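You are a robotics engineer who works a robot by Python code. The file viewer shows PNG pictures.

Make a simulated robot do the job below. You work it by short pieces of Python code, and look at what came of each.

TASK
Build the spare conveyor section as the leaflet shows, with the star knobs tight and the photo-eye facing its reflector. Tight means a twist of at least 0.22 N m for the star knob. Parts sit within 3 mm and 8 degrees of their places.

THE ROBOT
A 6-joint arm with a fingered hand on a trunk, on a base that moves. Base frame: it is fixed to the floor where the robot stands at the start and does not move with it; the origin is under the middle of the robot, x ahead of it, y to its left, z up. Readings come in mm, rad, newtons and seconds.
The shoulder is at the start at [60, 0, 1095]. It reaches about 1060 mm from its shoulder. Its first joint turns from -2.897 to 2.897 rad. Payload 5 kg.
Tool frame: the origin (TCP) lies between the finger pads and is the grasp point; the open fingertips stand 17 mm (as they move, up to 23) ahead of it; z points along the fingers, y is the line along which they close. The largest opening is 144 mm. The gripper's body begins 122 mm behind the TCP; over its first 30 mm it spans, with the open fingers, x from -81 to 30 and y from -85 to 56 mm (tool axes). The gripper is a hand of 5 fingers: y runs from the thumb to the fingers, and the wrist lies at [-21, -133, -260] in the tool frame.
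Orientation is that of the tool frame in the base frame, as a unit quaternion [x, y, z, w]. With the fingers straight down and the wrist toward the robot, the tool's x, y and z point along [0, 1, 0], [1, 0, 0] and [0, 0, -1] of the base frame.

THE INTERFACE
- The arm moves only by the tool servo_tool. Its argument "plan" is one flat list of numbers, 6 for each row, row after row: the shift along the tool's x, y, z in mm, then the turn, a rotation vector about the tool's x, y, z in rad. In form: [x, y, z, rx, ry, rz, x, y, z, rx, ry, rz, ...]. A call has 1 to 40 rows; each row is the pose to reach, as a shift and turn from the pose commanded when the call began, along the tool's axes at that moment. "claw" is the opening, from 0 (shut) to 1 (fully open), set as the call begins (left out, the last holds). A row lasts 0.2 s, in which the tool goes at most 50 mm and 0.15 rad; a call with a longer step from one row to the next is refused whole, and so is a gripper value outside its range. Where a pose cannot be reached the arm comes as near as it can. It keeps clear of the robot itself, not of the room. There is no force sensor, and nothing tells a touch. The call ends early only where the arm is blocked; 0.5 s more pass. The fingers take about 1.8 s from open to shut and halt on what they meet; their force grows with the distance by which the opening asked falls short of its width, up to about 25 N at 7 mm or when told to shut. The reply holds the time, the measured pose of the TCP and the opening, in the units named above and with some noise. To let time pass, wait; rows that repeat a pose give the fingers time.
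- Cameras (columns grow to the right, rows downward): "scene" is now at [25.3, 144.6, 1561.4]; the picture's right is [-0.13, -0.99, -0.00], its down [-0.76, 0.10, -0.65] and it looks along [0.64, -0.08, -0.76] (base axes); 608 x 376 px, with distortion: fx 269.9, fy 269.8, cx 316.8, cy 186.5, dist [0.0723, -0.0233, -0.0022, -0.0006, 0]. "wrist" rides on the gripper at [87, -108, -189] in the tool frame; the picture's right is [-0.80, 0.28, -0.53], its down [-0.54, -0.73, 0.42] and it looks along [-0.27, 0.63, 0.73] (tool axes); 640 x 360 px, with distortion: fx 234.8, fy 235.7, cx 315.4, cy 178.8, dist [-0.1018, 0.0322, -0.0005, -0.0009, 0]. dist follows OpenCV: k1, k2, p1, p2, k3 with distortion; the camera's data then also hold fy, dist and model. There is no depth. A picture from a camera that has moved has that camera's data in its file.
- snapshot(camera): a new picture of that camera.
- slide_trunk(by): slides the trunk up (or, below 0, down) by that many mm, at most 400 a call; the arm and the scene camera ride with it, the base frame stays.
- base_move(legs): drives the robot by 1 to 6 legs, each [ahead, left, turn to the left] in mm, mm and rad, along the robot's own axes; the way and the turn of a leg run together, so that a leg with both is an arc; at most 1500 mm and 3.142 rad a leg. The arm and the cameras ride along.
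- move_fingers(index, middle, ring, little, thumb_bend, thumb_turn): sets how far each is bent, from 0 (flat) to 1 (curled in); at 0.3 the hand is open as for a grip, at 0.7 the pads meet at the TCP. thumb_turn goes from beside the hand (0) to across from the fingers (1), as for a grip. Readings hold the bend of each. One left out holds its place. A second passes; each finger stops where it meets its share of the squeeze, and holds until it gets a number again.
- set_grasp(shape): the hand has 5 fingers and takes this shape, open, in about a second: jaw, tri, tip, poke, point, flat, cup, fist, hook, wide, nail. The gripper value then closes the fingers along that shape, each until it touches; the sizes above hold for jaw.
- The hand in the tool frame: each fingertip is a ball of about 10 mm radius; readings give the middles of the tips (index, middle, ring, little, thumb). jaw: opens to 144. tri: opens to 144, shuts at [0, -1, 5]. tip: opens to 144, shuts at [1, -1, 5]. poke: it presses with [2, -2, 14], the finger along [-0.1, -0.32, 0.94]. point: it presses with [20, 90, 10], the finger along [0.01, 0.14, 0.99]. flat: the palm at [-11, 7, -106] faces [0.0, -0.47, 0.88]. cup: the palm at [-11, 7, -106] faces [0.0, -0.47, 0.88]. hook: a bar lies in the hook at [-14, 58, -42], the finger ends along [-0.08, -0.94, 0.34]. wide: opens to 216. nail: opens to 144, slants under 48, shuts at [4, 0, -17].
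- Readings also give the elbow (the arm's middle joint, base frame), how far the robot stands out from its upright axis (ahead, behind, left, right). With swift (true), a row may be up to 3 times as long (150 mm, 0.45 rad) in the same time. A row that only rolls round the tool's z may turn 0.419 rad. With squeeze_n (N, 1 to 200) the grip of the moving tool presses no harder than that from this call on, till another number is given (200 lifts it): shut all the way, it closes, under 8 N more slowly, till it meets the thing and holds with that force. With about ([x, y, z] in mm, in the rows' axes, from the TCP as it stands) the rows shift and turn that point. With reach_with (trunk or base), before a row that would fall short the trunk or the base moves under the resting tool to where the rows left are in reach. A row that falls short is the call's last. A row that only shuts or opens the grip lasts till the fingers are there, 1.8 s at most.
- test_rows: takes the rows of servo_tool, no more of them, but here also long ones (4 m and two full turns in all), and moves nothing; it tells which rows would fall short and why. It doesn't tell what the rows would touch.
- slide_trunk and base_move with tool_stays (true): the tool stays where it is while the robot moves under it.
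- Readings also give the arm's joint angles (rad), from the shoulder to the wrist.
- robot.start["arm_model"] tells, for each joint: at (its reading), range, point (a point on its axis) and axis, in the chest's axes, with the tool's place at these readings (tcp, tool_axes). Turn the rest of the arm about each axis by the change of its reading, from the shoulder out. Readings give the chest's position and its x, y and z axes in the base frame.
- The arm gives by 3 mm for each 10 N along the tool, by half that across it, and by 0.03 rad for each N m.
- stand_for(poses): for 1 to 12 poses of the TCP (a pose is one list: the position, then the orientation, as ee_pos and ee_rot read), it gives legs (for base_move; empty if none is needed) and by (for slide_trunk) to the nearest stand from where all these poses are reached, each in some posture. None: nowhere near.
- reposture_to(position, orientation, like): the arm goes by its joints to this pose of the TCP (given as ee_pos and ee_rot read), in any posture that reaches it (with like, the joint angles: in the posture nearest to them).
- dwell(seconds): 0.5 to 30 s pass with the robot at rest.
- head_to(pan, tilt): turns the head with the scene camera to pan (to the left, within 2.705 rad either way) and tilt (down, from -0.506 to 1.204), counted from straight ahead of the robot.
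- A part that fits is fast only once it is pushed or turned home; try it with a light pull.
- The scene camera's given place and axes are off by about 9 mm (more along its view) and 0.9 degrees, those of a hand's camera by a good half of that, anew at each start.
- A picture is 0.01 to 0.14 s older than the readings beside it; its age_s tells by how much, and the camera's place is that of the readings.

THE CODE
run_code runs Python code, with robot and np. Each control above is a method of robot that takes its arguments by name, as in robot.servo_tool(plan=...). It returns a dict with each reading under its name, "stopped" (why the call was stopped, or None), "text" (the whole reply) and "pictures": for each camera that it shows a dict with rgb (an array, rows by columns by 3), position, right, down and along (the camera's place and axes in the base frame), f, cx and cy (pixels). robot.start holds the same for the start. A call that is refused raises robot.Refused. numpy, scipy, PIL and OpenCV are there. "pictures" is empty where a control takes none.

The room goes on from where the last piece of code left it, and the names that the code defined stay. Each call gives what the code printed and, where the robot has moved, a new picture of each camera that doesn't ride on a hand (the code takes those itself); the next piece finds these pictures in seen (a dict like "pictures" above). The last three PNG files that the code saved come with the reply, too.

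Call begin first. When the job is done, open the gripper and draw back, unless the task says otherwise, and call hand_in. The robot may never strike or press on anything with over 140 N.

Request:
begin()

```text
The code runs in /workdir/runs/start0.
t: 0.0
ee_pos: [452.5, -249.8, 1038.4]
ee_rot: [0.708, 0.707, 0.0, 0.0]
width: 143.8
shape: jaw
bend: [0.3, 0.3, 0.3, 0.3, 0.3, 0.97]
fingertips: [[9.1, 81.0, 5.5], [-15.9, 82.0, 5.8], [-38.8, 82.7, -0.1], [-60.6, 80.3, -25.8], [0.7, -83.1, 3.1]]
joint angles: [0.806, -0.131, 0.0, 2.176, 0.468, 0.867, -1.473]
elbow: [55.2, 2.9, 1449.1]
trunk travel left (down, up): [-504.0, 86.0]
robot x, y, heading: [0.0, -1.8, -0.007]
stands out: [561.0, 319.0, 319.0, 339.0]
chest position: [1.1, -0.6, 1094.4]
chest axes: [[1.0, 0.0, -0.0003], [0.0, 1.0, 0.0002], [0.0003, -0.0002, 1.0]]
head pan, tilt: [-0.129, 0.869]
at 0 s; pictures: scene
```

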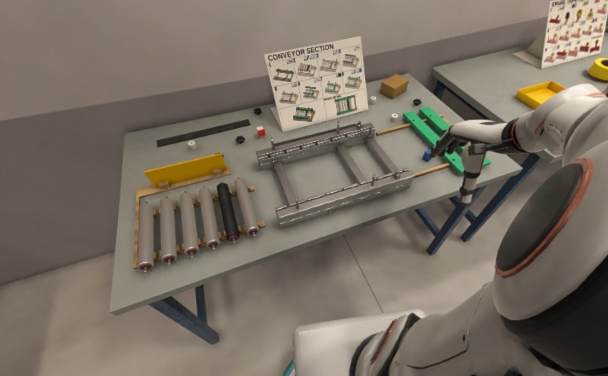

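```python
import json, cv2
from PIL import Image
for k,v in robot.start.items():
    if k not in ('pictures','text'): print(k, v)
print(robot.start['pictures'].keys())
p=robot.start['pictures']['scene']
print({k:v for k,v in p.items() if k!='rgb'})
def save(p,name,s=2,box=None):
    im=p['rgb'] if isinstance(p,dict) else p
    if box: im=im[box[1]:box[3],box[0]:box[2]]
    im=cv2.resize(im,None,fx=s,fy=s,interpolation=cv2.INTER_CUBIC)
    Image.fromarray(im).save(name)
save(p,'a.png',3)
w=robot.snapshot(camera='wrist')
print(w['text'])
save(w['pictures']['wrist'],'b.png',2)
```

```text
stopped None
t 0.0
ee_pos [452.5, -249.8, 1038.4]
ee_rot [0.708, 0.707, 0.0, 0.0]
width 143.8
shape jaw
bend [0.3, 0.3, 0.3, 0.3, 0.3, 0.97]
fingertips [[9.1, 81.0, 5.5], [-15.9, 82.0, 5.8], [-38.8, 82.7, -0.1], [-60.6, 80.3, -25.8], [0.7, -83.1, 3.1]]
joint angles [0.806, -0.131, 0.0, 2.176, 0.468, 0.867, -1.473]
elbow [55.2, 2.9, 1449.1]
trunk travel left (down, up) [-504.0, 86.0]
robot x, y, heading [0.0, -1.8, -0.007]
stands out [561.0, 319.0, 319.0, 339.0]
chest position [1.1, -0.6, 1094.4]
chest axes [[1.0, 0.0, -0.0003], [0.0, 1.0, 0.0002], [0.0003, -0.0002, 1.0]]
head pan, tilt [-0.129, 0.869]
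arm_model {'at': [0.80721, -0.13107, 0.0, 2.17573, 0.46757, 0.86813, -1.47323], 'range': [[-2.86234, 2.86234], [-1.46608, 2.05949], [0.0, 0.0], [0.03491, 2.56563], [-2.86234, 2.86234], [-2.86234, 2.86234], [-3.00197, 3.00197]], 'point': [[59.7, 0.2, -171.4], [59.6, 0.2, 0.3], [50.0, 10.2, 105.5], [54.4, 5.6, 356.1], [147.5, -91.7, 331.0], [319.3, -271.0, 203.9], [361.4, -271.0, 148.0]], 'axis': [[0.0003, -0.0002, -1.0], [0.7223, 0.6915, 0.0001], [0.0, 0.0, 0.0], [0.7223, 0.6915, 0.0001], [0.6155, -0.6429, -0.4559], [0.9893, 0.0844, 0.1194], [0.602, -0.0002, -0.7985]], 'slides': [False, False, False, False, False, False, False], 'tcp': [452.6, -249.8, -56.3], 'tool_axes': [[0.0, 1.0, -0.0003], [1.0, 0.0, 0.0003], [0.0003, -0.0003, -1.0]]}
dict_keys(['scene', 'wrist'])
{'position': array([  25.3,  144.6, 1561.4]), 'right': array([-1.284e-01, -9.917e-01, -1.000e-04]), 'down': array([-0.7572,  0.0981, -0.6458]), 'along': array([ 0.6405, -0.0828, -0.7635]), 'f': 269.9, 'cx': 316.8, 'cy': 186.5, 'fy': 269.8, 'dist': array([ 0.0723, -0.0233, -0.0022, -0.0006,  0.    ]), 'model': 'radial', 'age_s': 0.079}
taken
at 0 s; pictures: a.png, b.png
```

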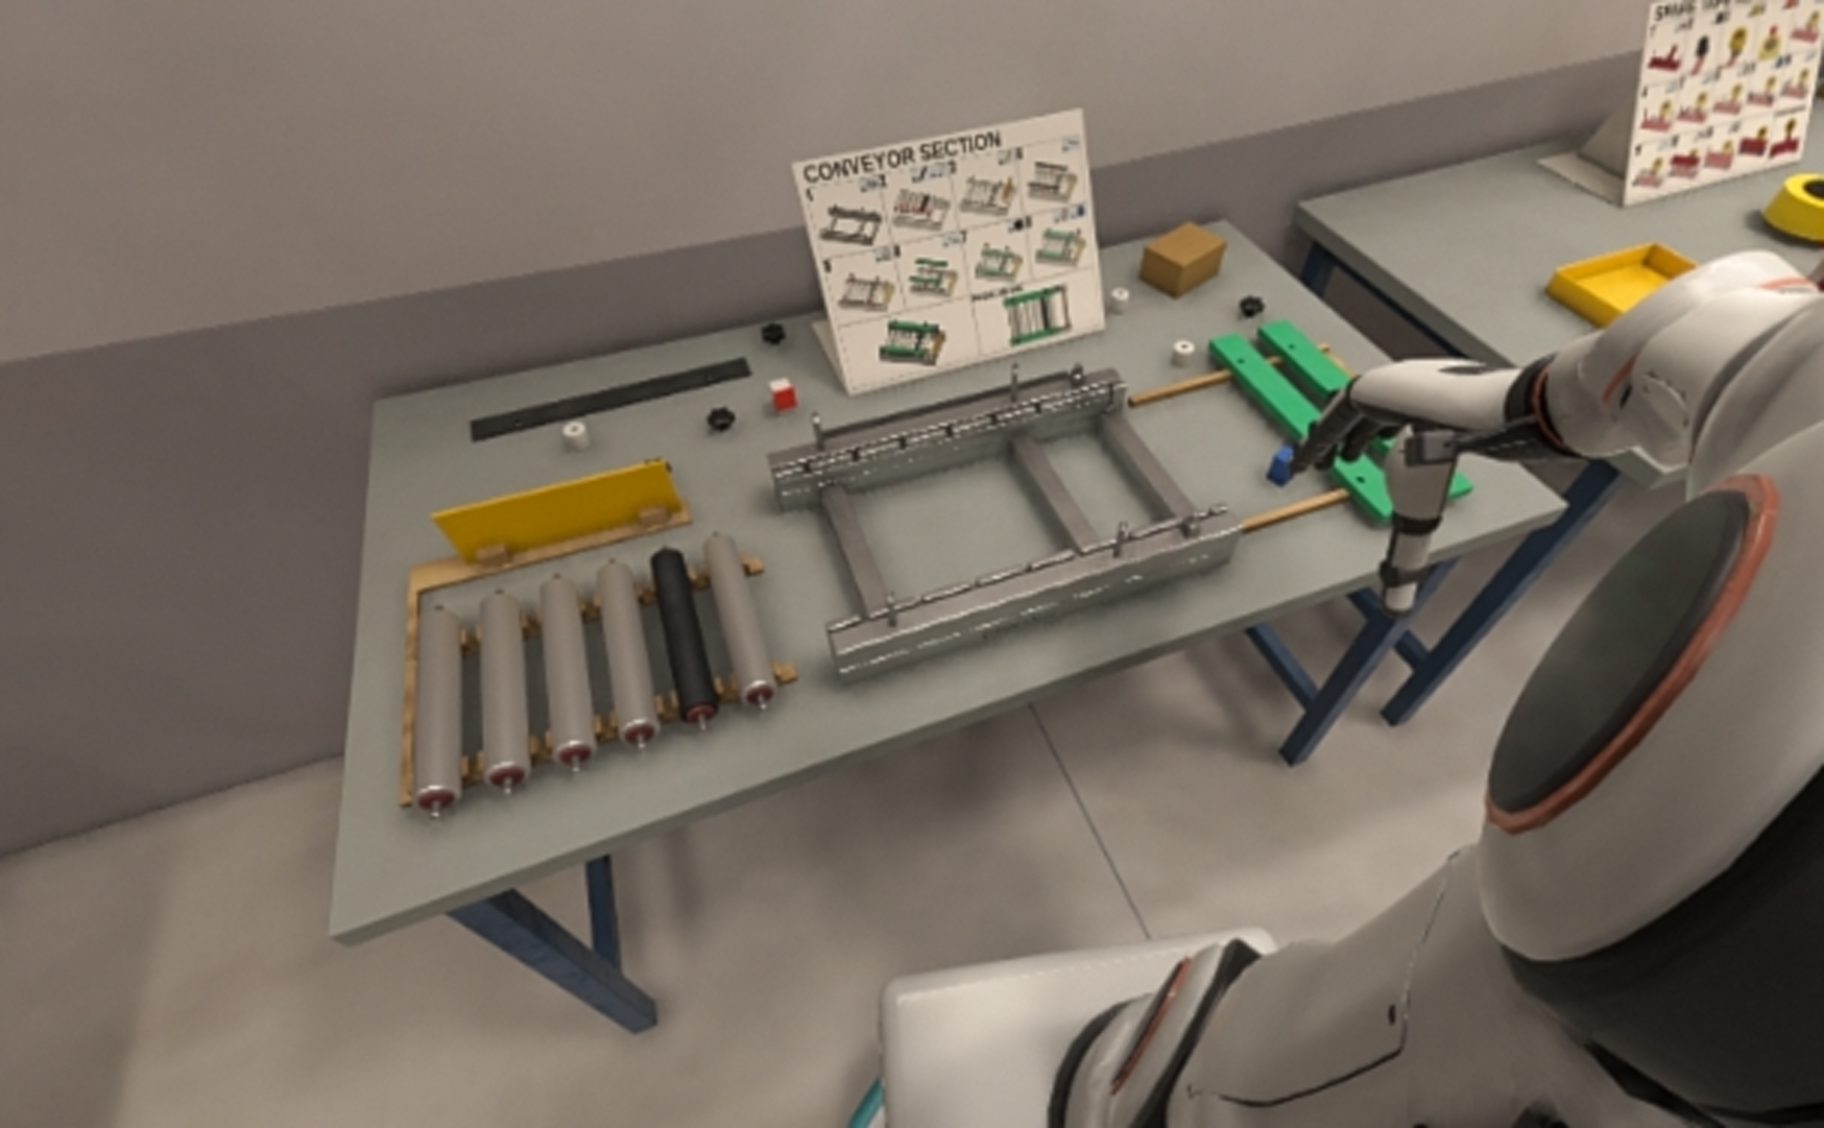

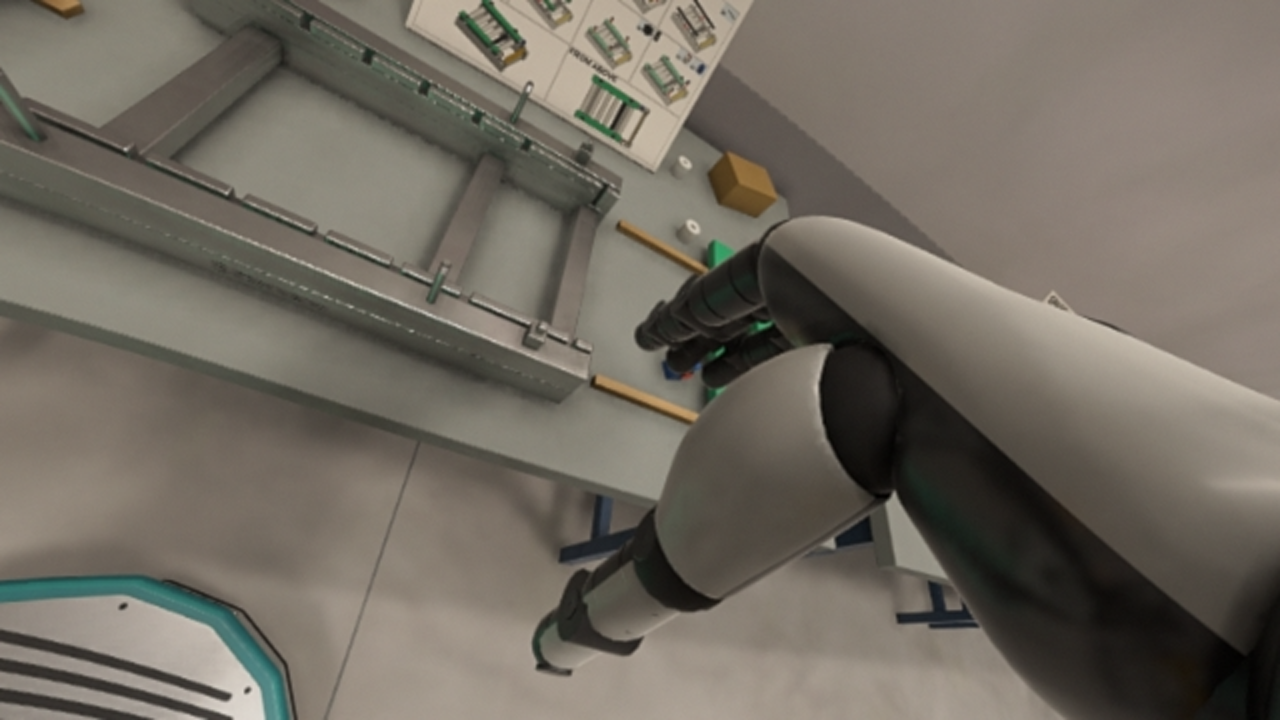

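```python
from scipy.spatial.transform import Rotation as Rot
np.set_printoptions(precision=1,suppress=True,linewidth=160)
def KD(p):
    return np.array([[p['f'],0,p['cx']],[0,p.get('fy',p['f']),p['cy']],[0,0,1.]]), np.array(p.get('dist',np.zeros(5)),float)
def Rc(p):
    M=np.array([p['right'],p['down'],p['along']],float).T
    u,s,vt=np.linalg.svd(M); return u@vt
def ray(p,uv):
    K,D=KD(p)
    n=cv2.undistortPointsIter(np.array(uv,float).reshape(-1,1,2),K,D,None,None,(3,50,1e-9)).reshape(2)
    d=Rc(p)@np.array([n[0],n[1],1]); return np.array(p['position'],float), d/np.linalg.norm(d)
def proj(p,X):
    K,D=KD(p); X=np.array(X,float).reshape(-1,3)
    c=(X-p['position'])@Rc(p)
    return cv2.projectPoints(c,np.zeros(3),np.zeros(3),K,D)[0].reshape(-1,2)
def onz(p,uv,z):
    o,d=ray(p,uv); return o+d*(z-o[2])/d[2]
def tri(obs):
    A=np.zeros((3,3));b=np.zeros(3);rs=[ray(p,uv) for p,uv in obs]
    for o,d in rs:
        M=np.eye(3)-np.outer(d,d);A+=M;b+=M@o
    X=np.linalg.solve(A,b)
    return X,[round(float(np.linalg.norm(np.cross(X-o,d))),1) for o,d in rs]
def up(x,y,s,box=(0,0)): # coords in enlarged picture -> px
    return ((x+.5)/s-.5+box[0],(y+.5)/s-.5+box[1])
S0=robot.start['pictures']['scene'];W0=w['pictures']['wrist']
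for n,a,b in [('postFR',(1015,366),(529,83)),('postNR',(1121,524),(445,263)),('spacer',(1183,347),(692,228)),('spacer2',(1120,293),(684,163)),('leafBR',(1104,328),(655,171)),('leafBL',(850,394),(406,26)),('stick',(1131,403),(620,226)),('frameNRbot',(1229,566),(558,402))]:
    print(n,*tri([(S0,up(*a,3)),(W0,up(*b,2))]))
print(W0['position'],W0['right'],W0['down'],W0['along'])
```

```text
postFR [858.3 -43.1 926.8] [7.5, 7.5]
postNR [ 572.5 -106.1  934.8] [4.0, 4.0]
spacer [1029.4 -340.9  803.8] [10.5, 10.5]
spacer2 [1184.7 -281.5  805.3] [11.4, 11.4]
leafBR [1113.4 -240.6  792.9] [9.0, 9.0]
leafBL [980.5 170.4 807.7] [8.3, 8.3]
stick [ 910.9 -229.8  804.5] [8.5, 8.5]
frameNRbot [ 576.7 -248.8  842.2] [2.2, 2.2]
[ 345.6 -163.  1225.7] [ 0.3 -0.8  0.5] [-0.7 -0.5 -0.4] [ 0.6 -0.3 -0.7]
at 0 s; pictures: none, as the robot has not moved
```

```python
for n,a in [('tabNL',(335,935)),('tabNR',(1565,505)),('tabFL',(375,402)),('tabFR',(1225,222)),('leafBR',(1104,328)),('leafBL',(850,394)),('frNL',(840,683)),('frNR',(1229,566)),('legfoot',(650,1025))]:
    print(n,onz(S0,up(*a,3),800 if n!='legfoot' else 0))
last={}
def upd(r):
    global last,P,Q
    last=r; P=np.array(r['ee_pos'],float); Q=Rot.from_quat(r['ee_rot']); return r
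upd(robot.start)
print(w.keys())
t=robot.test_rows(plan=[0,0,-50,0,0,0]); print(t)
```

```text
tabNL [312.1 641.8 800. ]
tabNR [ 653.9 -718.6  800. ]
tabFL [1059.7  835.4  800. ]
tabFR [1410.6 -544.7  800. ]
leafBR [1117.6 -244.1  800. ]
leafBL [1003.7  169.5  800. ]
frNL [506.1 204.8 800. ]
frNR [ 611.7 -271.4  800. ]
legfoot [389.6 605.    0. ]
dict_keys(['stopped', 'text', 'taken', 'pictures'])
{'stopped': None, 'text': 'every row is in reach\nfingertips at the last pose, as now bent (base frame): [[534.0, -241.0, 1083.0], [535.0, -266.0, 1082.0], [536.0, -289.0, 1088.0], [533.0, -311.0, 1114.0], [370.0, -250.0, 1085.0]]', 'every row is in reach': '', 'fingertips at the last pose, as now bent (base frame)': [[534.0, -241.0, 1083.0], [535.0, -266.0, 1082.0], [536.0, -289.0, 1088.0], [533.0, -311.0, 1114.0], [370.0, -250.0, 1085.0]], 'pictures': {}}
at 0 s; pictures: scene
```

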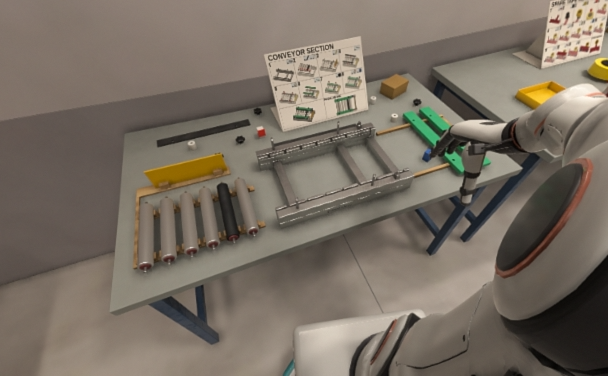

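```python
AM=robot.start['arm_model']
JI=[0,1,3,4,5,6]
Q0=np.array(AM['at']);PT=np.array(AM['point']);AX=np.array(AM['axis']);RG=np.array(AM['range'])
def fk(q):
    R=np.eye(3);t=np.zeros(3);pts=[];axs=[]
    for i in JI:
        a=AX[i]/np.linalg.norm(AX[i])
        pts.append(R@PT[i]+t);axs.append(R@a)
        Ri=Rot.from_rotvec(a*(q[i]-Q0[i])).as_matrix()
        t=t+R@(PT[i]-Ri@PT[i]);R=R@Ri
    return R@np.array(AM['tcp'])+t, R@np.array(AM['tool_axes']).T, np.array(pts),np.array(axs)
def chest(r=None):
    r=r or last
    return np.array(r['chest position'],float),np.array(r['chest axes'],float).T
def ik(p,R,q,ch=None,it=60):
    cp,cR=ch or chest()
    p=cR.T@(np.array(p,float)-cp);R=cR.T@(R.as_matrix() if isinstance(R,Rot) else R)
    q=np.array(q,float).copy()
    for k in range(it):
        t,Rm,pts,axs=fk(q)
        e=np.r_[(p-t)/300,Rot.from_matrix(R@Rm.T).as_rotvec()]
        if np.linalg.norm(e)<2e-4: break
        J=np.array([np.r_[np.cross(a,t-pp)/300,a] for a,pp in zip(axs,pts)]).T
        dq=np.linalg.solve(J.T@J+1e-4*np.eye(6),J.T@e)
        m=np.abs(dq).max()
        if m>.3:dq*=.3/m
        q[JI]+=dq
        q=np.clip(q,RG[:,0],RG[:,1])
    return q,float(np.linalg.norm(e))
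rs=[robot.dwell(seconds=0.5) for i in range(6)]
for r in rs: print(r['ee_pos'],r['ee_rot'],r['joint angles'],r['robot x, y, heading'],r['chest position'],r['width'])
print(rs[-1]['text'])
upd(rs[-1])
```

```text
[452.6, -249.8, 1038.4] [0.708, 0.707, 0.0, 0.0] [0.806, -0.131, 0.0, 2.175, 0.468, 0.867, -1.473] [0.0, -1.8, -0.007] [1.1, -0.6, 1094.4] 143.8
[452.5, -249.8, 1038.4] [0.708, 0.707, 0.0, 0.0] [0.806, -0.131, 0.0, 2.176, 0.468, 0.867, -1.473] [0.0, -1.8, -0.007] [1.1, -0.6, 1094.4] 143.8
[452.5, -249.8, 1038.4] [0.708, 0.707, 0.0, 0.0] [0.806, -0.131, 0.0, 2.176, 0.468, 0.867, -1.473] [0.0, -1.8, -0.007] [1.1, -0.6, 1094.4] 143.8
[452.5, -249.8, 1038.4] [0.708, 0.707, 0.0, 0.0] [0.806, -0.131, 0.0, 2.176, 0.468, 0.867, -1.473] [0.0, -1.8, -0.007] [1.1, -0.6, 1094.4] 143.8
[452.5, -249.8, 1038.4] [0.708, 0.707, 0.0, 0.0] [0.806, -0.131, 0.0, 2.176, 0.468, 0.867, -1.473] [0.0, -1.8, -0.007] [1.1, -0.6, 1094.4] 143.8
[452.5, -249.8, 1038.4] [0.708, 0.707, 0.0, 0.0] [0.806, -0.131, 0.0, 2.176, 0.468, 0.867, -1.473] [0.0, -1.8, -0.007] [1.1, -0.6, 1094.4] 143.8
t: 3.1
ee_pos: [452.5, -249.8, 1038.4]
ee_rot: [0.708, 0.707, 0.0, 0.0]
width: 143.8
shape: jaw
bend: [0.3, 0.3, 0.3, 0.3, 0.3, 0.97]
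fingertips: [[9.1, 81.0, 5.5], [-15.9, 82.0, 5.8], [-38.8, 82.7, -0.1], [-60.6, 80.3, -25.8], [0.7, -83.1, 3.1]]
joint angles: [0.806, -0.131, 0.0, 2.176, 0.468, 0.867, -1.473]
elbow: [55.2, 2.9, 1449.1]
trunk travel left (down, up): [-504.0, 86.0]
robot x, y, heading: [0.0, -1.8, -0.007]
stands out: [561.0, 319.0, 319.0, 339.0]
chest position: [1.1, -0.6, 1094.4]
chest axes: [[1.0, 0.0, -0.0003], [0.0, 1.0, 0.0002], [0.0003, -0.0002, 1.0]]
head pan, tilt: [-0.129, 0.869]
at 3 s; pictures: scene
```

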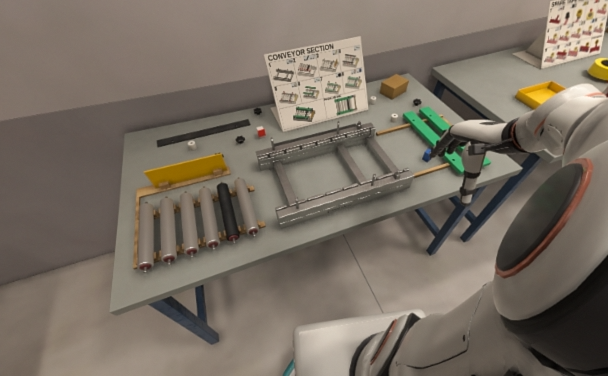

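```python
r=upd(robot.base_move(legs=[[0,0,0.253],[80,-150,0]]))
print(r['text'])
```

```text
t: 5.7
ee_pos: [618.2, -246.7, 1037.0]
ee_rot: [0.61, 0.792, 0.0, -0.001]
width: 143.8
shape: jaw
bend: [0.3, 0.3, 0.3, 0.3, 0.3, 0.97]
fingertips: [[9.1, 81.0, 5.5], [-15.9, 82.0, 5.8], [-38.8, 82.7, -0.1], [-60.8, 80.0, -26.6], [0.7, -83.1, 3.1]]
joint angles: [0.806, -0.131, 0.0, 2.175, 0.468, 0.869, -1.473]
elbow: [170.2, -101.0, 1449.5]
trunk travel left (down, up): [-504.0, 86.0]
robot x, y, heading: [118.0, -120.2, 0.258]
stands out: [561.0, 319.0, 319.0, 339.0]
chest position: [115.8, -121.4, 1094.4]
chest axes: [[0.967, 0.2547, -0.0004], [-0.2547, 0.967, 0.0003], [0.0004, -0.0002, 1.0]]
head pan, tilt: [-0.129, 0.869]
at 6 s; pictures: scene
```

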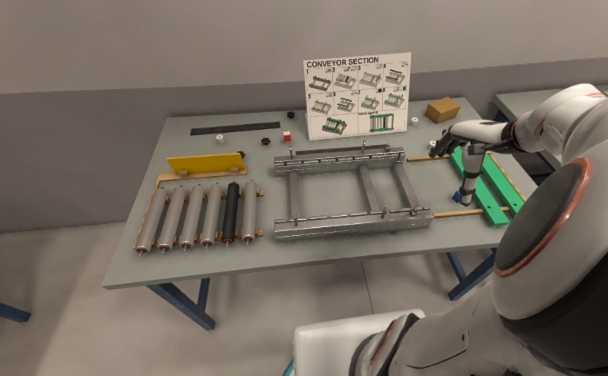

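```python
S1=seen['scene']
CAMP=np.array([87,-108,-189.]);
Q=Rot.from_quat(robot.start['ee_rot'])
CAMR=Q.as_matrix().T@Rc(W0); CAMP=Q.as_matrix().T@(W0['position']-np.array(robot.start['ee_pos']))
print(np.round(CAMR,4).tolist(),CAMP)
upd(r)
def rows_to(p,R,step=40,rstep=0.12,P0=None,Q0_=None):
    P0=P if P0 is None else P0; Qa=Q if Q0_ is None else Q0_
    d=Qa.inv().apply(np.array(p,float)-P0); rv=(Qa.inv()*R).as_rotvec()
    n=int(max(1,np.ceil(np.linalg.norm(d)/step),np.ceil(np.linalg.norm(rv)/rstep)))
    return [np.r_[d*k/n,rv*k/n] for k in range(1,n+1)]
def pathcheck(p,R,q=None,P0=None,Qa=None):
    q=np.array(last['joint angles'] if q is None else q,float); P0=P if P0 is None else P0; Qa=Q if Qa is None else Qa
    worst=0;jump=0
    for row in rows_to(p,R,30,0.08,P0,Qa):
        qn,e=ik(P0+Qa.apply(row[:3]),Qa*Rot.from_rotvec(row[3:]),q)
        jump=max(jump,np.abs(qn-q).max());worst=max(worst,e);q=qn
    return q,round(worst,4),round(float(jump),2)
def brief(r=None):
    r=r or last
    print('t',r['t'],'pos',r['ee_pos'],'w',r['width'],'q',r['joint angles'],'STOP '+str(r['stopped']) if r['stopped'] else '')
def go(p,R=None,step=40,rstep=0.12,check=True,**kw):
    R=Q if R is None else R
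    rows=rows_to(p,R,step,rstep)
    if len(rows)>40:
        h=rows[len(rows)//2]
        go(P+Q.apply(h[:3]),Q*Rot.from_rotvec(h[3:]),step,rstep,check,**kw); return go(p,R,step,rstep,check,**kw)
    plan=[float(x) for x in np.concatenate(rows)]
    if check:
        t=robot.test_rows(plan=plan)
        if 'every row is in reach' not in t['text']: raise RuntimeError(t['text'])
    r=upd(robot.servo_tool(plan=plan,**kw))
    if r['stopped']: print('STOPPED',r['stopped'])
    return r
def camlook(cpos,target,roll=0,off=(0,0)):
    # tool pose so that target appears at normalised image offset off; roll about the sight line
    z=np.array(target,float)-cpos;z/=np.linalg.norm(z)
    x=np.cross(z,[0,0,1.]);x/=np.linalg.norm(x);y=np.cross(z,x)
    C=Rot.from_matrix(np.array([x,y,z]).T)*Rot.from_rotvec([0,0,roll])
    o=np.array([off[0],off[1],1.]);o/=np.linalg.norm(o)
    a=np.cross(o,[0,0,1.]);n=np.linalg.norm(a)
    if n>1e-9: C=C*Rot.from_rotvec(a/n*np.arcsin(n))
    R=C*Rot.from_matrix(CAMR.T)
    return np.array(cpos,float)-R.apply(CAMP),R
for n,a in [('BL',(309,140)),('BR',(407,131))]: print(n,onz(S1,a,800))
print(tri([(S0,up(793,162,3)),(S1,(304,54))]),tri([(S0,up(1082,110,3)),(S1,(411,52))]))
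print(tri([(S0,up(850,394,3)),(S1,(309,140))]),tri([(S0,up(1104,328,3)),(S1,(407,131))]))
save(S1,'a.png',4,(120,40,540,290))
```

```text
[[-0.7967, -0.5424, -0.2668], [0.2858, -0.727, 0.6243], [-0.5326, 0.4211, 0.7342]] [  86.6 -107.  -187.3]
BL [998.3 175.2 800. ]
BR [1111.  -245.6  800. ]
(array([1160.1,  211.4, 1073.3]), [9.2, 9.2]) (array([1227.5, -196.4, 1080.8]), [0.2, 0.2])
(array([955.3, 168.1, 837.2]), [0.4, 0.4]) (array([1121.1, -246.9,  795. ]), [2.3, 2.3])
at 6 s; pictures: a.png
```

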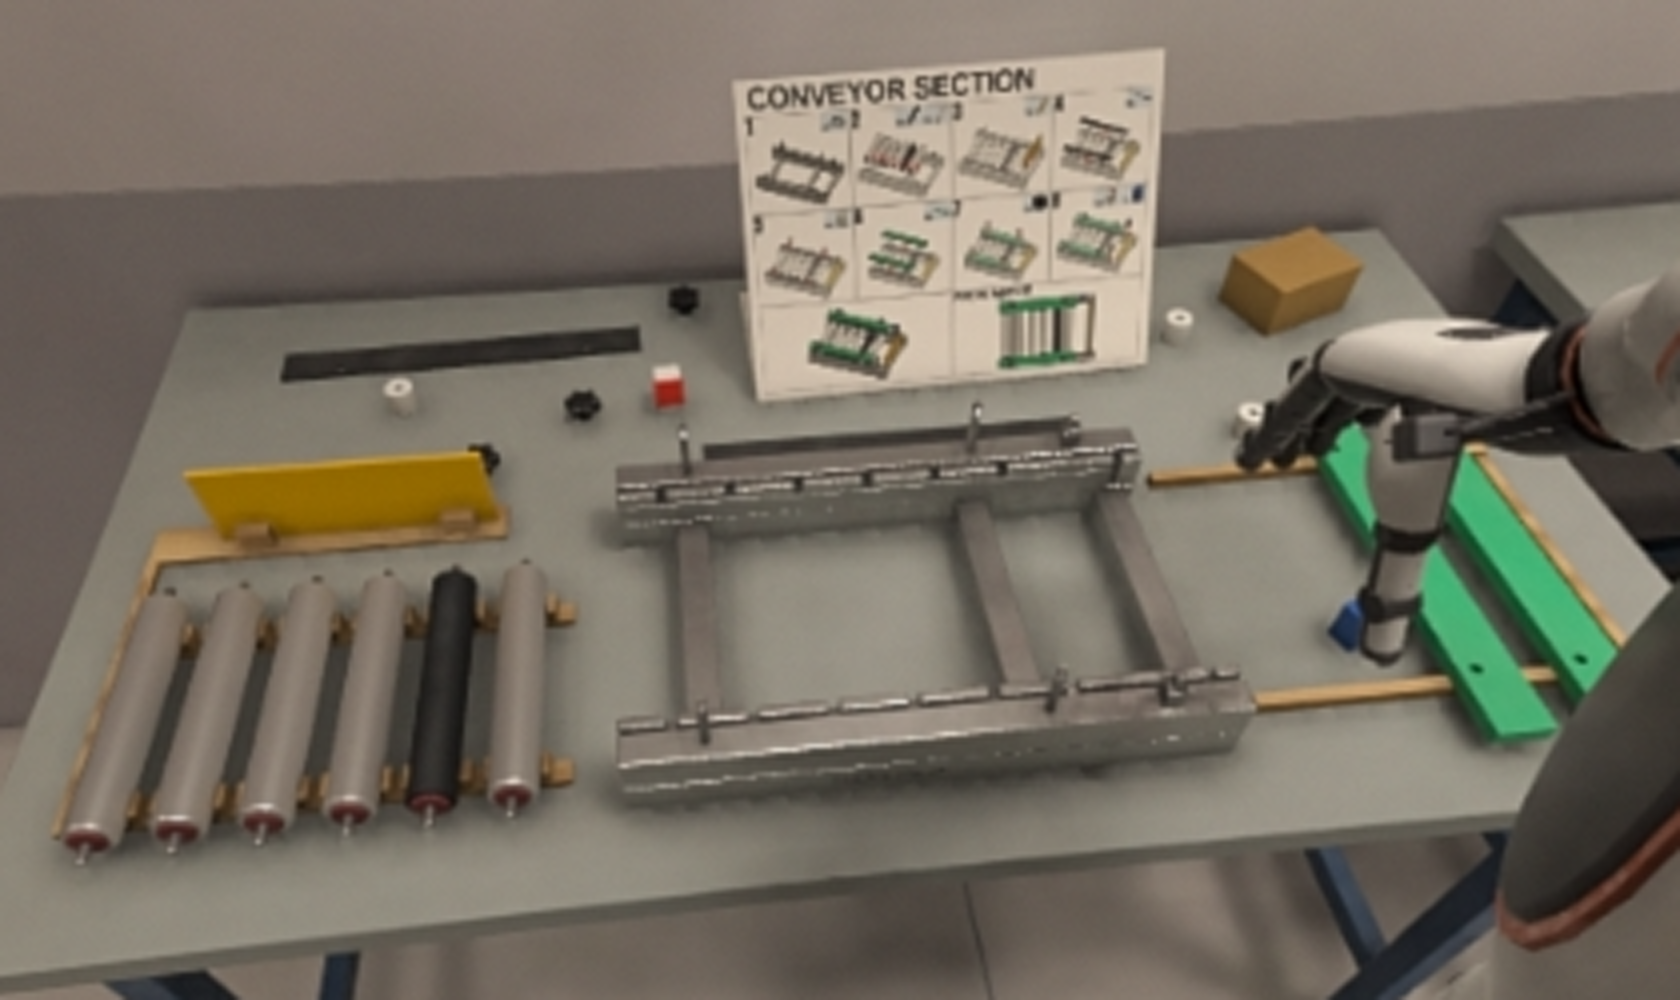

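```python
import itertools
LB=np.array([998,172,800.]);LX=np.array([114,-417,0.]);LW=np.linalg.norm(LX);LX/=LW
LY=np.array([100,27,285.]);LH=np.linalg.norm(LY);LY/=LH;LN=np.cross(LX,LY);print(LN,LW,LH)
def boxpts(a,b): return np.array(list(itertools.product(*zip(a,b))),float)
HF=np.r_[boxpts([-82,-74,-184],[40,58,-17]),[CAMP],[[-21,-133,-260]]]
def search(target,dists,n=12):
    out=[]
    for d in dists:
      for el in (0,0.2,0.4):
        for az in (-.3,0,.3):
          c=target+d*(LN+el*LY+az*LX)/np.linalg.norm([1,el,az])
          for roll in np.arange(-1.2,1.3,.3):
            for off in [(-.5,-.1),(-.7,0)]:
              p,R=camlook(c,target,roll,off)
              H=p+R.apply(HF)
              cl=((H-LB)@LN).min();zl=H[:,2].min()
              if cl<50 or zl<965: continue
              q,e=ik(p,R,last['joint angles'],it=30)
              if e<1e-3: out.append((round(d*(1+el*el+az*az),1),d,el,az,round(roll,1),off,round(cl),round(zl),q.round(2).tolist(),p,R))
    out.sort(key=lambda o:o[0])
    for i,o in enumerate(out[:n]): print(i,o[:9])
    return out
tg=LB+LX*LW/2+LY*LH*.55
O=search(tg,[300],20)
```

```text
[-0.9 -0.2  0.3] 432.30197778867495 303.2391795266568
0 (312.0, 300, 0.2, 0, np.float64(-1.2), (-0.5, -0.1), 61, 1029, [0.35, 0.75, 0.0, 1.19, 1.5, 0.32, -2.42])
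1 (312.0, 300, 0.2, 0, np.float64(-0.9), (-0.5, -0.1), 63, 1006, [0.38, 0.75, 0.0, 1.24, 1.62, 0.28, -2.24])
2 (312.0, 300, 0.2, 0, np.float64(-0.9), (-0.7, 0), 74, 1030, [0.38, 0.72, 0.0, 1.32, 2.24, 0.41, -2.92])
3 (312.0, 300, 0.2, 0, np.float64(-0.6), (-0.5, -0.1), 68, 985, [0.4, 0.75, 0.0, 1.3, 1.75, 0.25, -2.08])
4 (312.0, 300, 0.2, 0, np.float64(-0.6), (-0.7, 0), 79, 1007, [0.4, 0.71, 0.0, 1.38, 2.49, 0.36, -2.87])
5 (312.0, 300, 0.2, 0, np.float64(-0.3), (-0.7, 0), 85, 972, [0.4, 0.7, 0.0, 1.45, 2.74, 0.32, -2.82])
6 (327.0, 300, 0, 0.3, np.float64(-1.2), (-0.5, -0.1), 63, 1000, [0.49, 0.93, 0.0, 1.04, 1.57, 0.89, -2.89])
7 (327.0, 300, 0, 0.3, np.float64(-0.9), (-0.7, 0), 77, 1002, [0.53, 0.96, 0.0, 1.08, 1.81, 0.97, -2.86])
8 (327.0, 300, 0, 0.3, np.float64(-0.6), (-0.7, 0), 64, 976, [0.54, 0.99, 0.0, 1.09, 1.88, 0.88, -2.62])
9 (339.0, 300, 0.2, -0.3, np.float64(-1.2), (-0.5, -0.1), 73, 1026, [0.2, 0.63, 0.0, 1.4, 1.01, -0.26, -1.46])
10 (339.0, 300, 0.2, -0.3, np.float64(-1.2), (-0.7, 0), 82, 1050, [0.2, 0.6, 0.0, 1.47, 0.53, -0.43, -0.91])
11 (339.0, 300, 0.2, -0.3, np.float64(-0.9), (-0.5, -0.1), 83, 1002, [0.22, 0.62, 0.0, 1.47, 1.0, -0.31, -1.12])
12 (339.0, 300, 0.2, -0.3, np.float64(-0.9), (-0.7, 0), 96, 1027, [0.22, 0.59, 0.0, 1.54, 0.71, -0.51, -0.75])
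13 (339.0, 300, 0.2, -0.3, np.float64(-0.6), (-0.5, -0.1), 93, 981, [0.24, 0.61, 0.0, 1.55, 1.01, -0.35, -0.81])
14 (339.0, 300, 0.2, 0.3, np.float64(-1.2), (-0.7, 0), 54, 1050, [0.47, 0.99, 0.0, 0.8, 1.34, 0.9, -2.63])
15 (348.0, 300, 0.4, 0, np.float64(-0.6), (-0.5, -0.1), 53, 1012, [0.37, 0.83, 0.0, 1.02, 0.35, 0.42, -0.78])
16 (348.0, 300, 0.4, 0, np.float64(-0.6), (-0.7, 0), 57, 1032, [0.37, 0.78, 0.0, 1.12, 0.8, 0.18, -1.12])
17 (348.0, 300, 0.4, 0, np.float64(-0.3), (-0.5, -0.1), 63, 986, [0.39, 0.79, 0.0, 1.15, 0.32, 0.36, -0.45])
18 (348.0, 300, 0.4, 0, np.float64(-0.3), (-0.7, 0), 69, 1007, [0.38, 0.74, 0.0, 1.23, 0.34, 0.12, -0.36])
19 (348.0, 300, 0.4, 0, np.float64(0.0), (-0.7, 0), 84, 969, [0.37, 0.7, 0.0, 1.34, -0.35, 0.13, 0.6])
at 6 s; pictures: none, as the robot has not moved
```

```python
upd(robot.set_grasp(shape='fist'))
o=O[0]
print(o[9],pathcheck(o[9],o[10]))
go(P+[0,0,40])
go(o[9],o[10]);brief()
def snap(cam='wrist',n=1):
    ps=[robot.snapshot(camera=cam)['pictures'][cam] for i in range(n)]
    p=dict(ps[-1])
    if n>1: p['rgb']=np.mean([x['rgb'].astype(np.float32) for x in ps],0).round().astype(np.uint8)
    p['P']=P.copy();p['Q']=Q;p['last']={k:v for k,v in last.items() if k!='pictures'};p['cam']=cam
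    return p
L1=snap(n=4);save(L1,'a.png',2)
```

```text
[1087.  -131.4 1068.2] (array([ 0.4,  0.7,  0. ,  1.2,  1.5,  0.3, -2.4]), 0.0, 0.11)
t 11.6 pos [1085.7, -130.6, 1064.2] w 0.0 q [0.349, 0.74, 0.0, 1.208, 1.539, 0.312, -2.454]
at 12 s; pictures: scene, a.png
```

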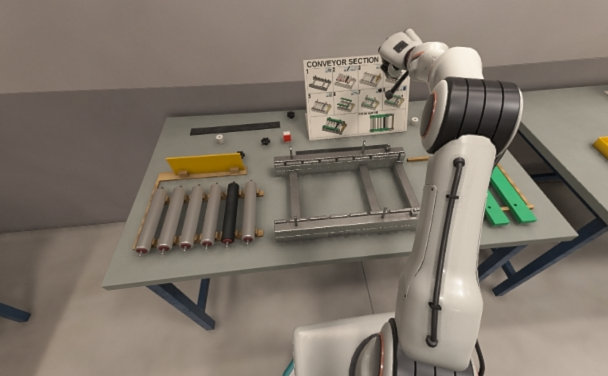

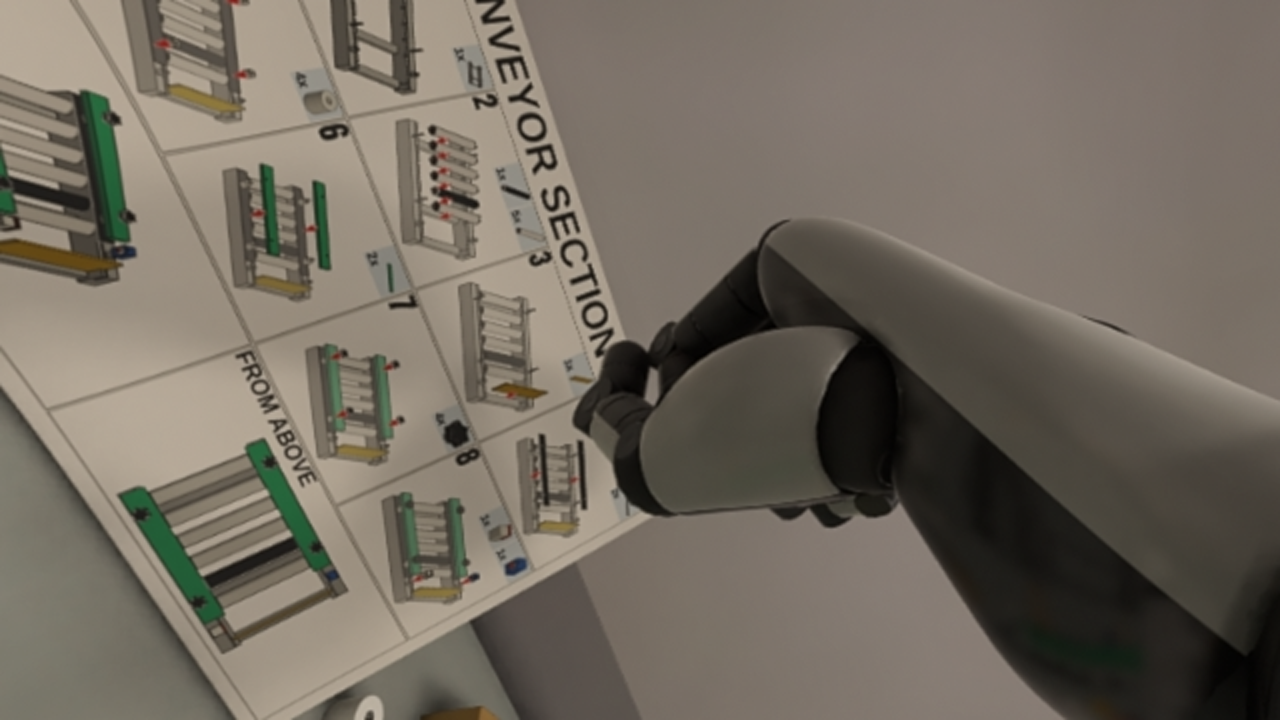

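```python
def rect(p,o,ex,ey,w,h,s=3,interp=cv2.INTER_CUBIC):
    # image of plane: o top-left corner, ex right, ey down
    xs,ys=np.meshgrid(np.arange(int(w*s))/s,np.arange(int(h*s))/s)
    X=np.array(o,float)+xs[...,None]*np.array(ex)+ys[...,None]*np.array(ey)
    c=(X-p['position'])@Rc(p); K,D=KD(p)
    z=np.maximum(c[...,2],1e-3);x=c[...,0]/z;y=c[...,1]/z;r2=x*x+y*y
    f=1+D[0]*r2+D[1]*r2*r2
    u=K[0,0]*(x*f+2*D[2]*x*y+D[3]*(r2+2*x*x))+K[0,2];v=K[1,1]*(y*f+D[2]*(r2+2*y*y)+2*D[3]*x*y)+K[1,2]
    u[r2>4]=-10
    return cv2.remap(p['rgb'],u.astype(np.float32),v.astype(np.float32),interp)
def enh(im,g=1.0):
    im=im.astype(np.float32);hi=np.percentile(im,99);im=(np.clip(im/hi,0,1)**g)*255
    return im.astype(np.uint8)
go(P-LX*110+LN*5)
L2=snap(n=4)
a=rect(L1,LB+LY*(LH+10)-LX*10,LX,-LY,460,330,3);b=rect(L2,LB+LY*(LH+10)-LX*10,LX,-LY,460,330,3)
Image.fromarray(enh(a)).save('a.png');Image.fromarray(enh(b)).save('b.png')
```

```text
at 13 s; pictures: scene, a.png, b.png
```

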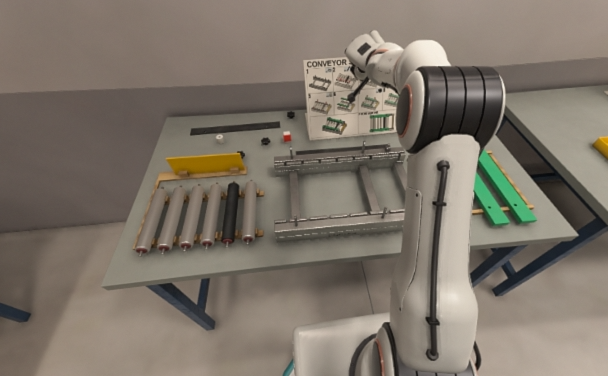

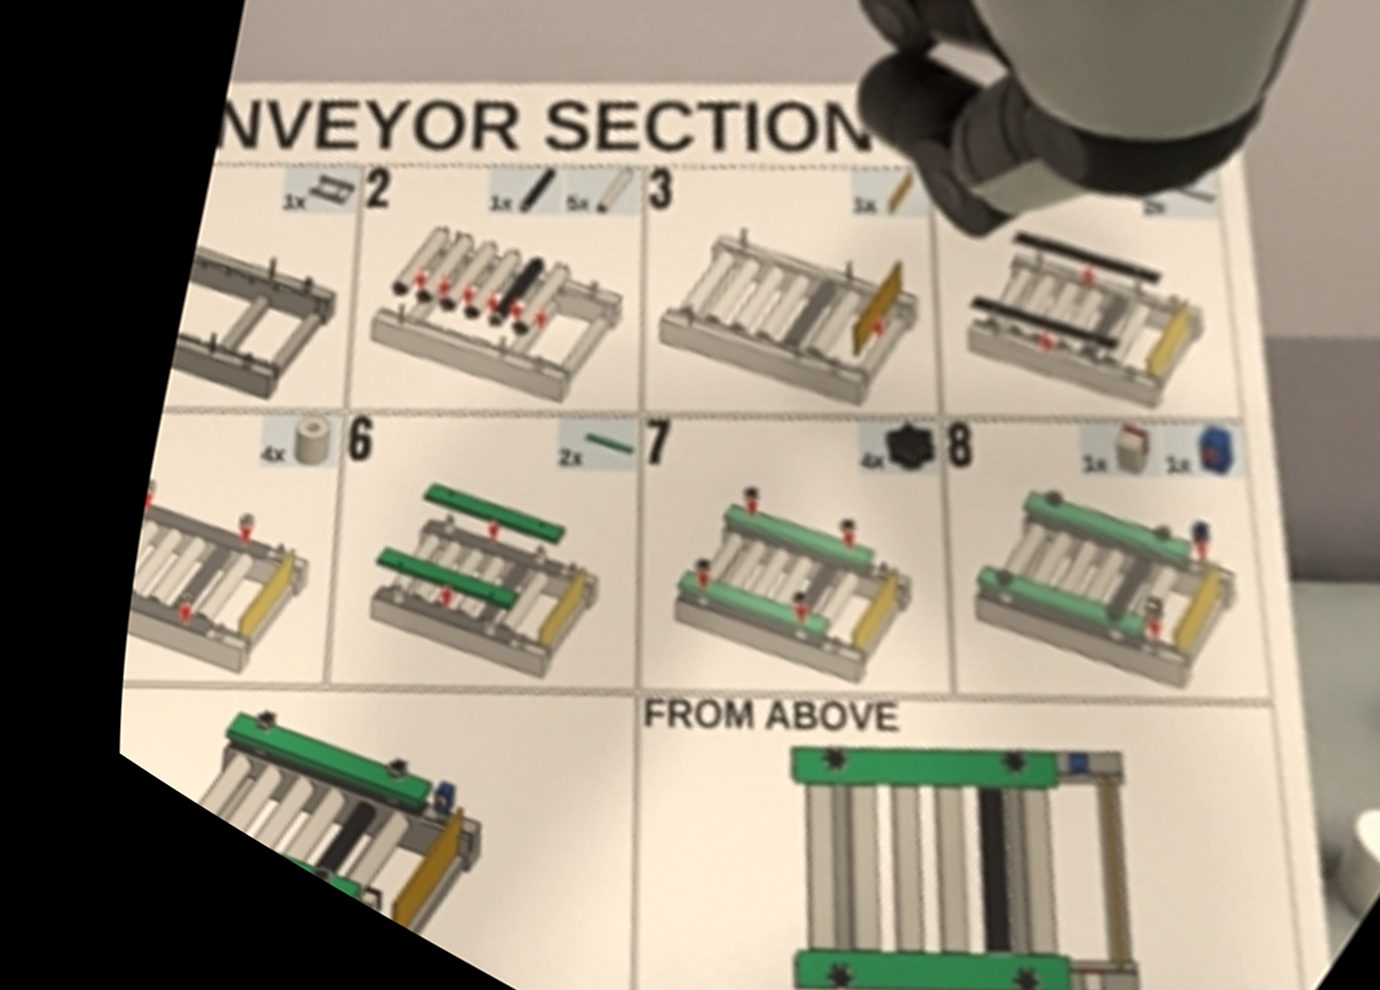

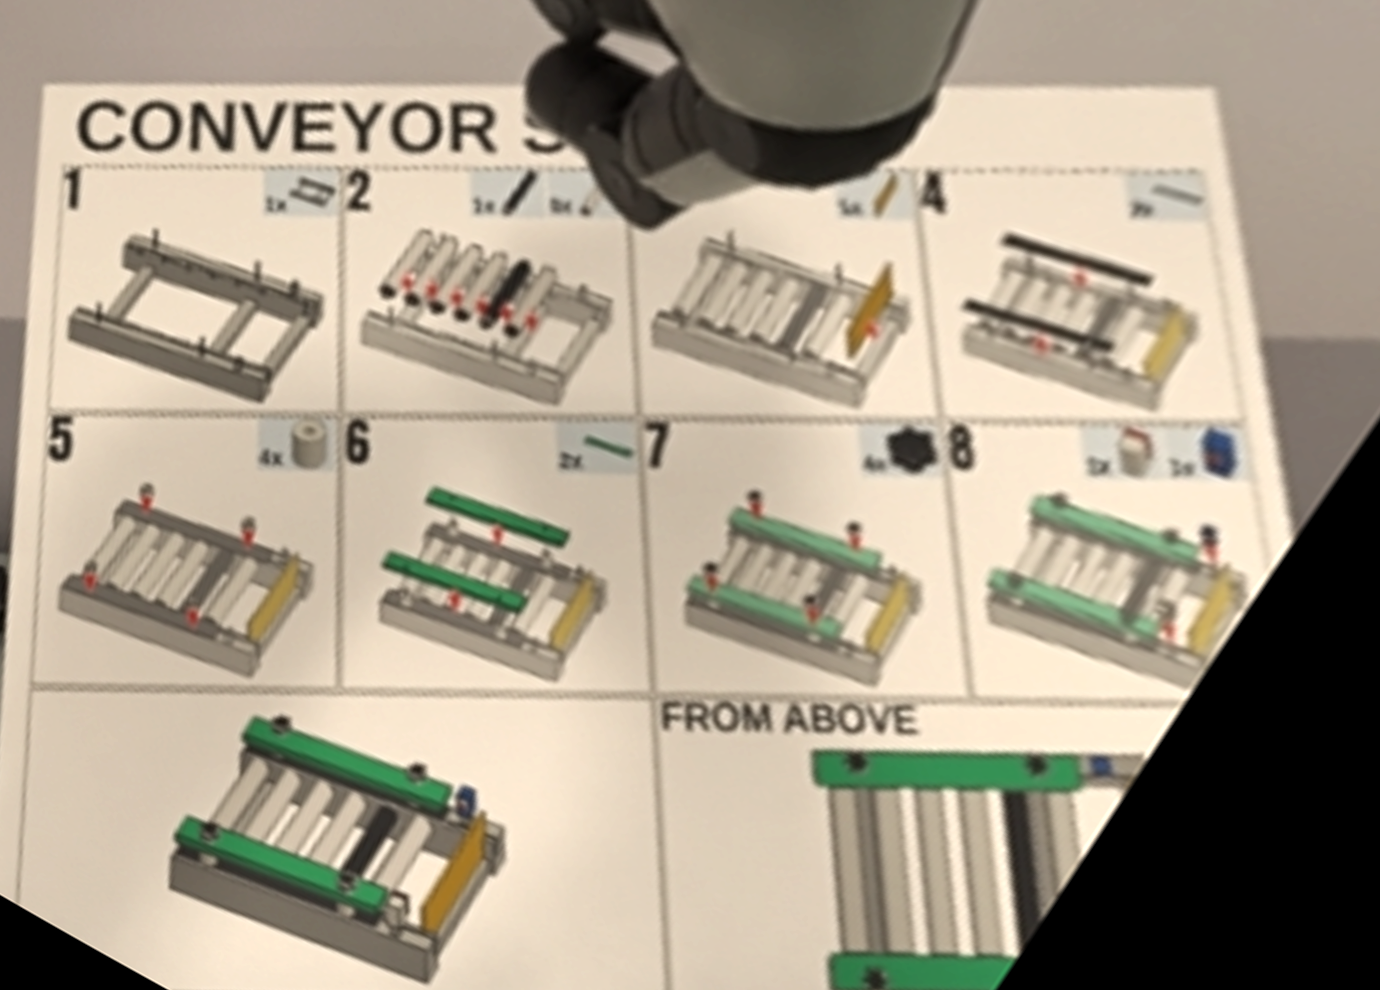

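```python
sift=cv2.SIFT_create(contrastThreshold=0.01)
def feats(p,s=2):
    if 'kp' not in p:
        g=cv2.cvtColor(p['rgb'],cv2.COLOR_RGB2GRAY);g=cv2.resize(g,None,fx=s,fy=s,interpolation=cv2.INTER_CUBIC)
        k,d=sift.detectAndCompute(g,None)
        p['kp']=np.array([[(x.pt[0]-0.25+.5)/s-.5,(x.pt[1]-0.25+.5)/s-.5] for x in k]);p['de']=d
    return p['kp'],p['de']
def match(a,b,ratio=.7):
    ka,da=feats(a);kb,db=feats(b)
    m=cv2.BFMatcher().knnMatch(da,db,k=2)
    m=[x for x,y in m if x.distance<ratio*y.distance]
    return ka[[x.queryIdx for x in m]],kb[[x.trainIdx for x in m]]
ua,ub=match(L1,L2);XS=[]
for a,b in zip(ua,ub):
    if np.linalg.norm(a-b)<10: continue
    X,e=tri([(L1,a),(L2,b)])
    if e[0]<2 and abs((X-LB)@LN)<80: XS.append(X)
XS=np.array(XS);print(len(XS))
for i in range(3):
    c=XS.mean(0);n=np.linalg.svd(XS-c)[2][2];d=(XS-c)@n;XS=XS[np.abs(d)<2.2*d.std()]
n*=np.sign(n@LN);print(len(XS),c,np.round(n,3).tolist(),d.std(),(c-LB)@LN)
LN=n;LX=np.cross([0,0,1],LN);LX/=np.linalg.norm(LX);LY=np.cross(LN,LX)
LB=LB-LN*((LB-c)@LN);print(LB,LX.round(3).tolist(),LY.round(3).tolist())
H=P+Q.apply(HF);print(((H-LB)@LN).min())
tg=LB+LX*LW*.5+LY*70
O=search(tg,[230,260],12)
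```

```text
616
551 [1098.    -2.2  943.4] [-0.837, -0.213, 0.504] 0.7517945167301744 1.457762851740672
[976.6 166.6 812.9] [0.246, -0.969, 0.0] [0.488, 0.124, 0.864]
84.30427862485794
at 13 s; pictures: none, as the robot has not moved
```

```python
def search(target,dists,n=12,clm=35,zm=955):
    out=[]
    for d in dists:
      for el in (0,0.2,0.4):
        for az in (-.2,0,.2):
          c=target+d*(LN+el*LY+az*LX)/np.linalg.norm([1,el,az])
          for roll in np.arange(-1.8,-.5,.3):
            for off in [(-.7,-.2),(-.9,-.2),(-.8,0)]:
              p,R=camlook(c,target,roll,off)
              H=p+R.apply(HF)
              cl=((H-LB)@LN).min();zl=H[:,2].min()
              if cl<clm or zl<zm: continue
              q,e=ik(p,R,last['joint angles'],it=30)
              if e<1e-3: out.append((round(d*(1+el*el+az*az),1),d,el,az,round(float(roll),1),off,round(cl),round(zl),q.round(2).tolist(),p,R))
    out.sort(key=lambda o:o[0])
    for i,o in enumerate(out[:n]): print(i,o[:9])
    return out
tg=LB+LX*LW*.72+LY*70
O=search(tg,[210,240,270],12)
```

```text
0 (259.2, 240, 0.2, 0.2, -1.8, (-0.8, 0), 37, 991, [0.46, 1.21, 0.0, 0.53, 1.01, 1.05, -2.95])
1 (280.8, 270, 0.2, 0, -1.8, (-0.7, -0.2), 41, 1012, [0.4, 0.89, 0.0, 1.03, 1.34, 0.43, -2.91])
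2 (280.8, 270, 0.2, 0, -1.8, (-0.8, 0), 50, 1012, [0.41, 0.91, 0.0, 1.0, 1.31, 0.67, -3.0])
3 (280.8, 270, 0.2, 0, -1.5, (-0.7, -0.2), 41, 991, [0.43, 0.91, 0.0, 1.01, 1.33, 0.35, -2.6])
4 (280.8, 270, 0.2, 0, -1.5, (-0.8, 0), 48, 996, [0.45, 0.93, 0.0, 1.0, 1.45, 0.57, -2.81])
5 (280.8, 270, 0.2, 0, -1.2, (-0.7, -0.2), 44, 966, [0.46, 0.92, 0.0, 1.03, 1.28, 0.26, -2.24])
6 (280.8, 270, 0.2, 0, -1.2, (-0.9, -0.2), 56, 984, [0.46, 0.87, 0.0, 1.12, 2.0, 0.28, -2.96])
7 (280.8, 270, 0.2, 0, -1.2, (-0.8, 0), 49, 977, [0.47, 0.93, 0.0, 1.03, 1.61, 0.46, -2.65])
8 (280.8, 270, 0.2, 0, -0.9, (-0.9, -0.2), 62, 957, [0.48, 0.87, 0.0, 1.16, 2.24, 0.17, -2.88])
9 (280.8, 270, 0.2, 0, -0.9, (-0.8, 0), 52, 956, [0.5, 0.92, 0.0, 1.09, 1.8, 0.35, -2.53])
10 (291.6, 270, 0.2, -0.2, -1.2, (-0.7, -0.2), 61, 965, [0.38, 0.8, 0.0, 1.24, 0.92, -0.13, -1.54])
11 (291.6, 270, 0.2, 0.2, -1.8, (-0.7, -0.2), 47, 1011, [0.47, 1.02, 0.0, 0.8, 1.11, 0.81, -2.98])
at 13 s; pictures: none, as the robot has not moved
```

```python
o=O[4]
go(o[9],o[10]);brief()
L3=snap(n=4)
go(P-LX*210);brief()
L4=snap(n=4)
go(P+LX*250+LY*95);brief()
L5=snap(n=4)
a=rect(L3,LB+LY*110+LX*215,LX,-LY,200,130,6);b=rect(L4,LB+LY*110+LX*20,LX,-LY,200,130,6)
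c=rect(L5,LB+LY*285+LX*200,LX,-LY,230,190,5)
Image.fromarray(enh(a,.8)).save('a.png');Image.fromarray(enh(b,.8)).save('b.png');Image.fromarray(enh(c,.9)).save('c.png')
```

```text
t 15.6 pos [1123.8, -180.1, 1035.8] w 0.0 q [0.449, 0.927, 0.0, 1.0, 1.449, 0.572, -2.813] 
Traceback (most recent call last):
  File "code12", line 5, in <module>
    go(P-LX*210);brief()
    ~~^^^^^^^^^^
  File "code6", line 32, in go
    if 'every row is in reach' not in t['text']: raise RuntimeError(t['text'])
                                                 ^^^^^^^^^^^^^^^^^^^^^^^^^^^^^
RuntimeError: would fall short: row 4, 5, 6 (row 4: joint 6 at its end (1 is at the shoulder); short by 12.0 mm and 0.017 rad; another posture of the arm reaches the last pose; with reach_with the robot looks for a place from which the rows are in reach)
fingertips at the last pose, as now bent (base frame): [[1000.0, 40.0, 1075.0], [1009.0, 27.0, 1089.0], [1011.0, 14.0, 1110.0], [1013.0, 7.0, 1127.0], [1049.0, 64.0, 1038.0]]
at 16 s; pictures: scene
```

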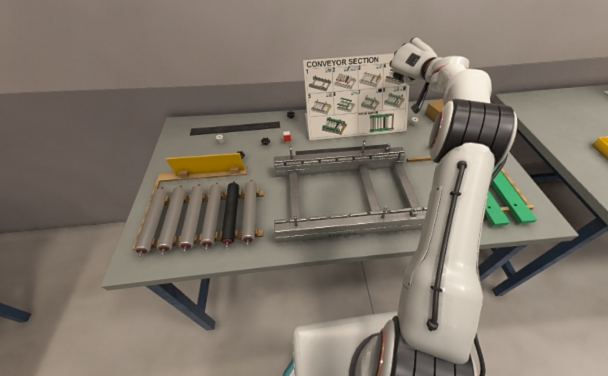

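```python
def view(tg,d,el,az,roll,off):
    c=tg+d*(LN+el*LY+az*LX)/np.linalg.norm([1,el,az]);p,R=camlook(c,tg,roll,off)
    H=p+R.apply(HF);print('clear',((H-LB)@LN).min().round(),H[:,2].min().round(),pathcheck(p,R));return p,R
p,R=view(LB+LX*120+LY*60,270,.25,0,-1.2,(-.75,-.15));go(p,R);brief()
L4=snap(n=4)
p,R=view(LB+LX*350+LY*170,260,.2,-.1,-1.5,(-.8,-.15));go(p,R);brief()
L5=snap(n=4)
a=rect(L3,LB+LY*100+LX*215,LX,-LY,200,130,6);b=rect(L4,LB+LY*100+LX*20,LX,-LY,200,130,6)
c=rect(L5,LB+LY*275+LX*200,LX,-LY,230,190,5)
Image.fromarray(enh(a,.8)).save('a.png');Image.fromarray(enh(b,.8)).save('b.png');Image.fromarray(enh(c,.9)).save('c.png')
```

```text
clear 39.0 966.0 (array([ 0.2,  0.7,  0. ,  1.3,  2.9,  0.1, -3. ]), 0.6306, 0.58)
Traceback (most recent call last):
  File "code13", line 5, in <module>
    p,R=view(LB+LX*120+LY*60,270,.25,0,-1.2,(-.75,-.15));go(p,R);brief()
                                                         ~~^^^^^
  File "code6", line 32, in go
    if 'every row is in reach' not in t['text']: raise RuntimeError(t['text'])
                                                 ^^^^^^^^^^^^^^^^^^^^^^^^^^^^^
RuntimeError: would fall short: row 4 (row 4: joint 6 at its end (1 is at the shoulder); short by 24.0 mm and 0.07 rad; another posture of the arm reaches the last pose; with reach_with the robot looks for a place from which the rows are in reach)
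fingertips at the last pose, as now bent (base frame): [[1007.0, -27.0, 1052.0], [1013.0, -44.0, 1064.0], [1013.0, -60.0, 1082.0], [1015.0, -70.0, 1097.0], [1057.0, -12.0, 1011.0]]
at 16 s; pictures: scene
```

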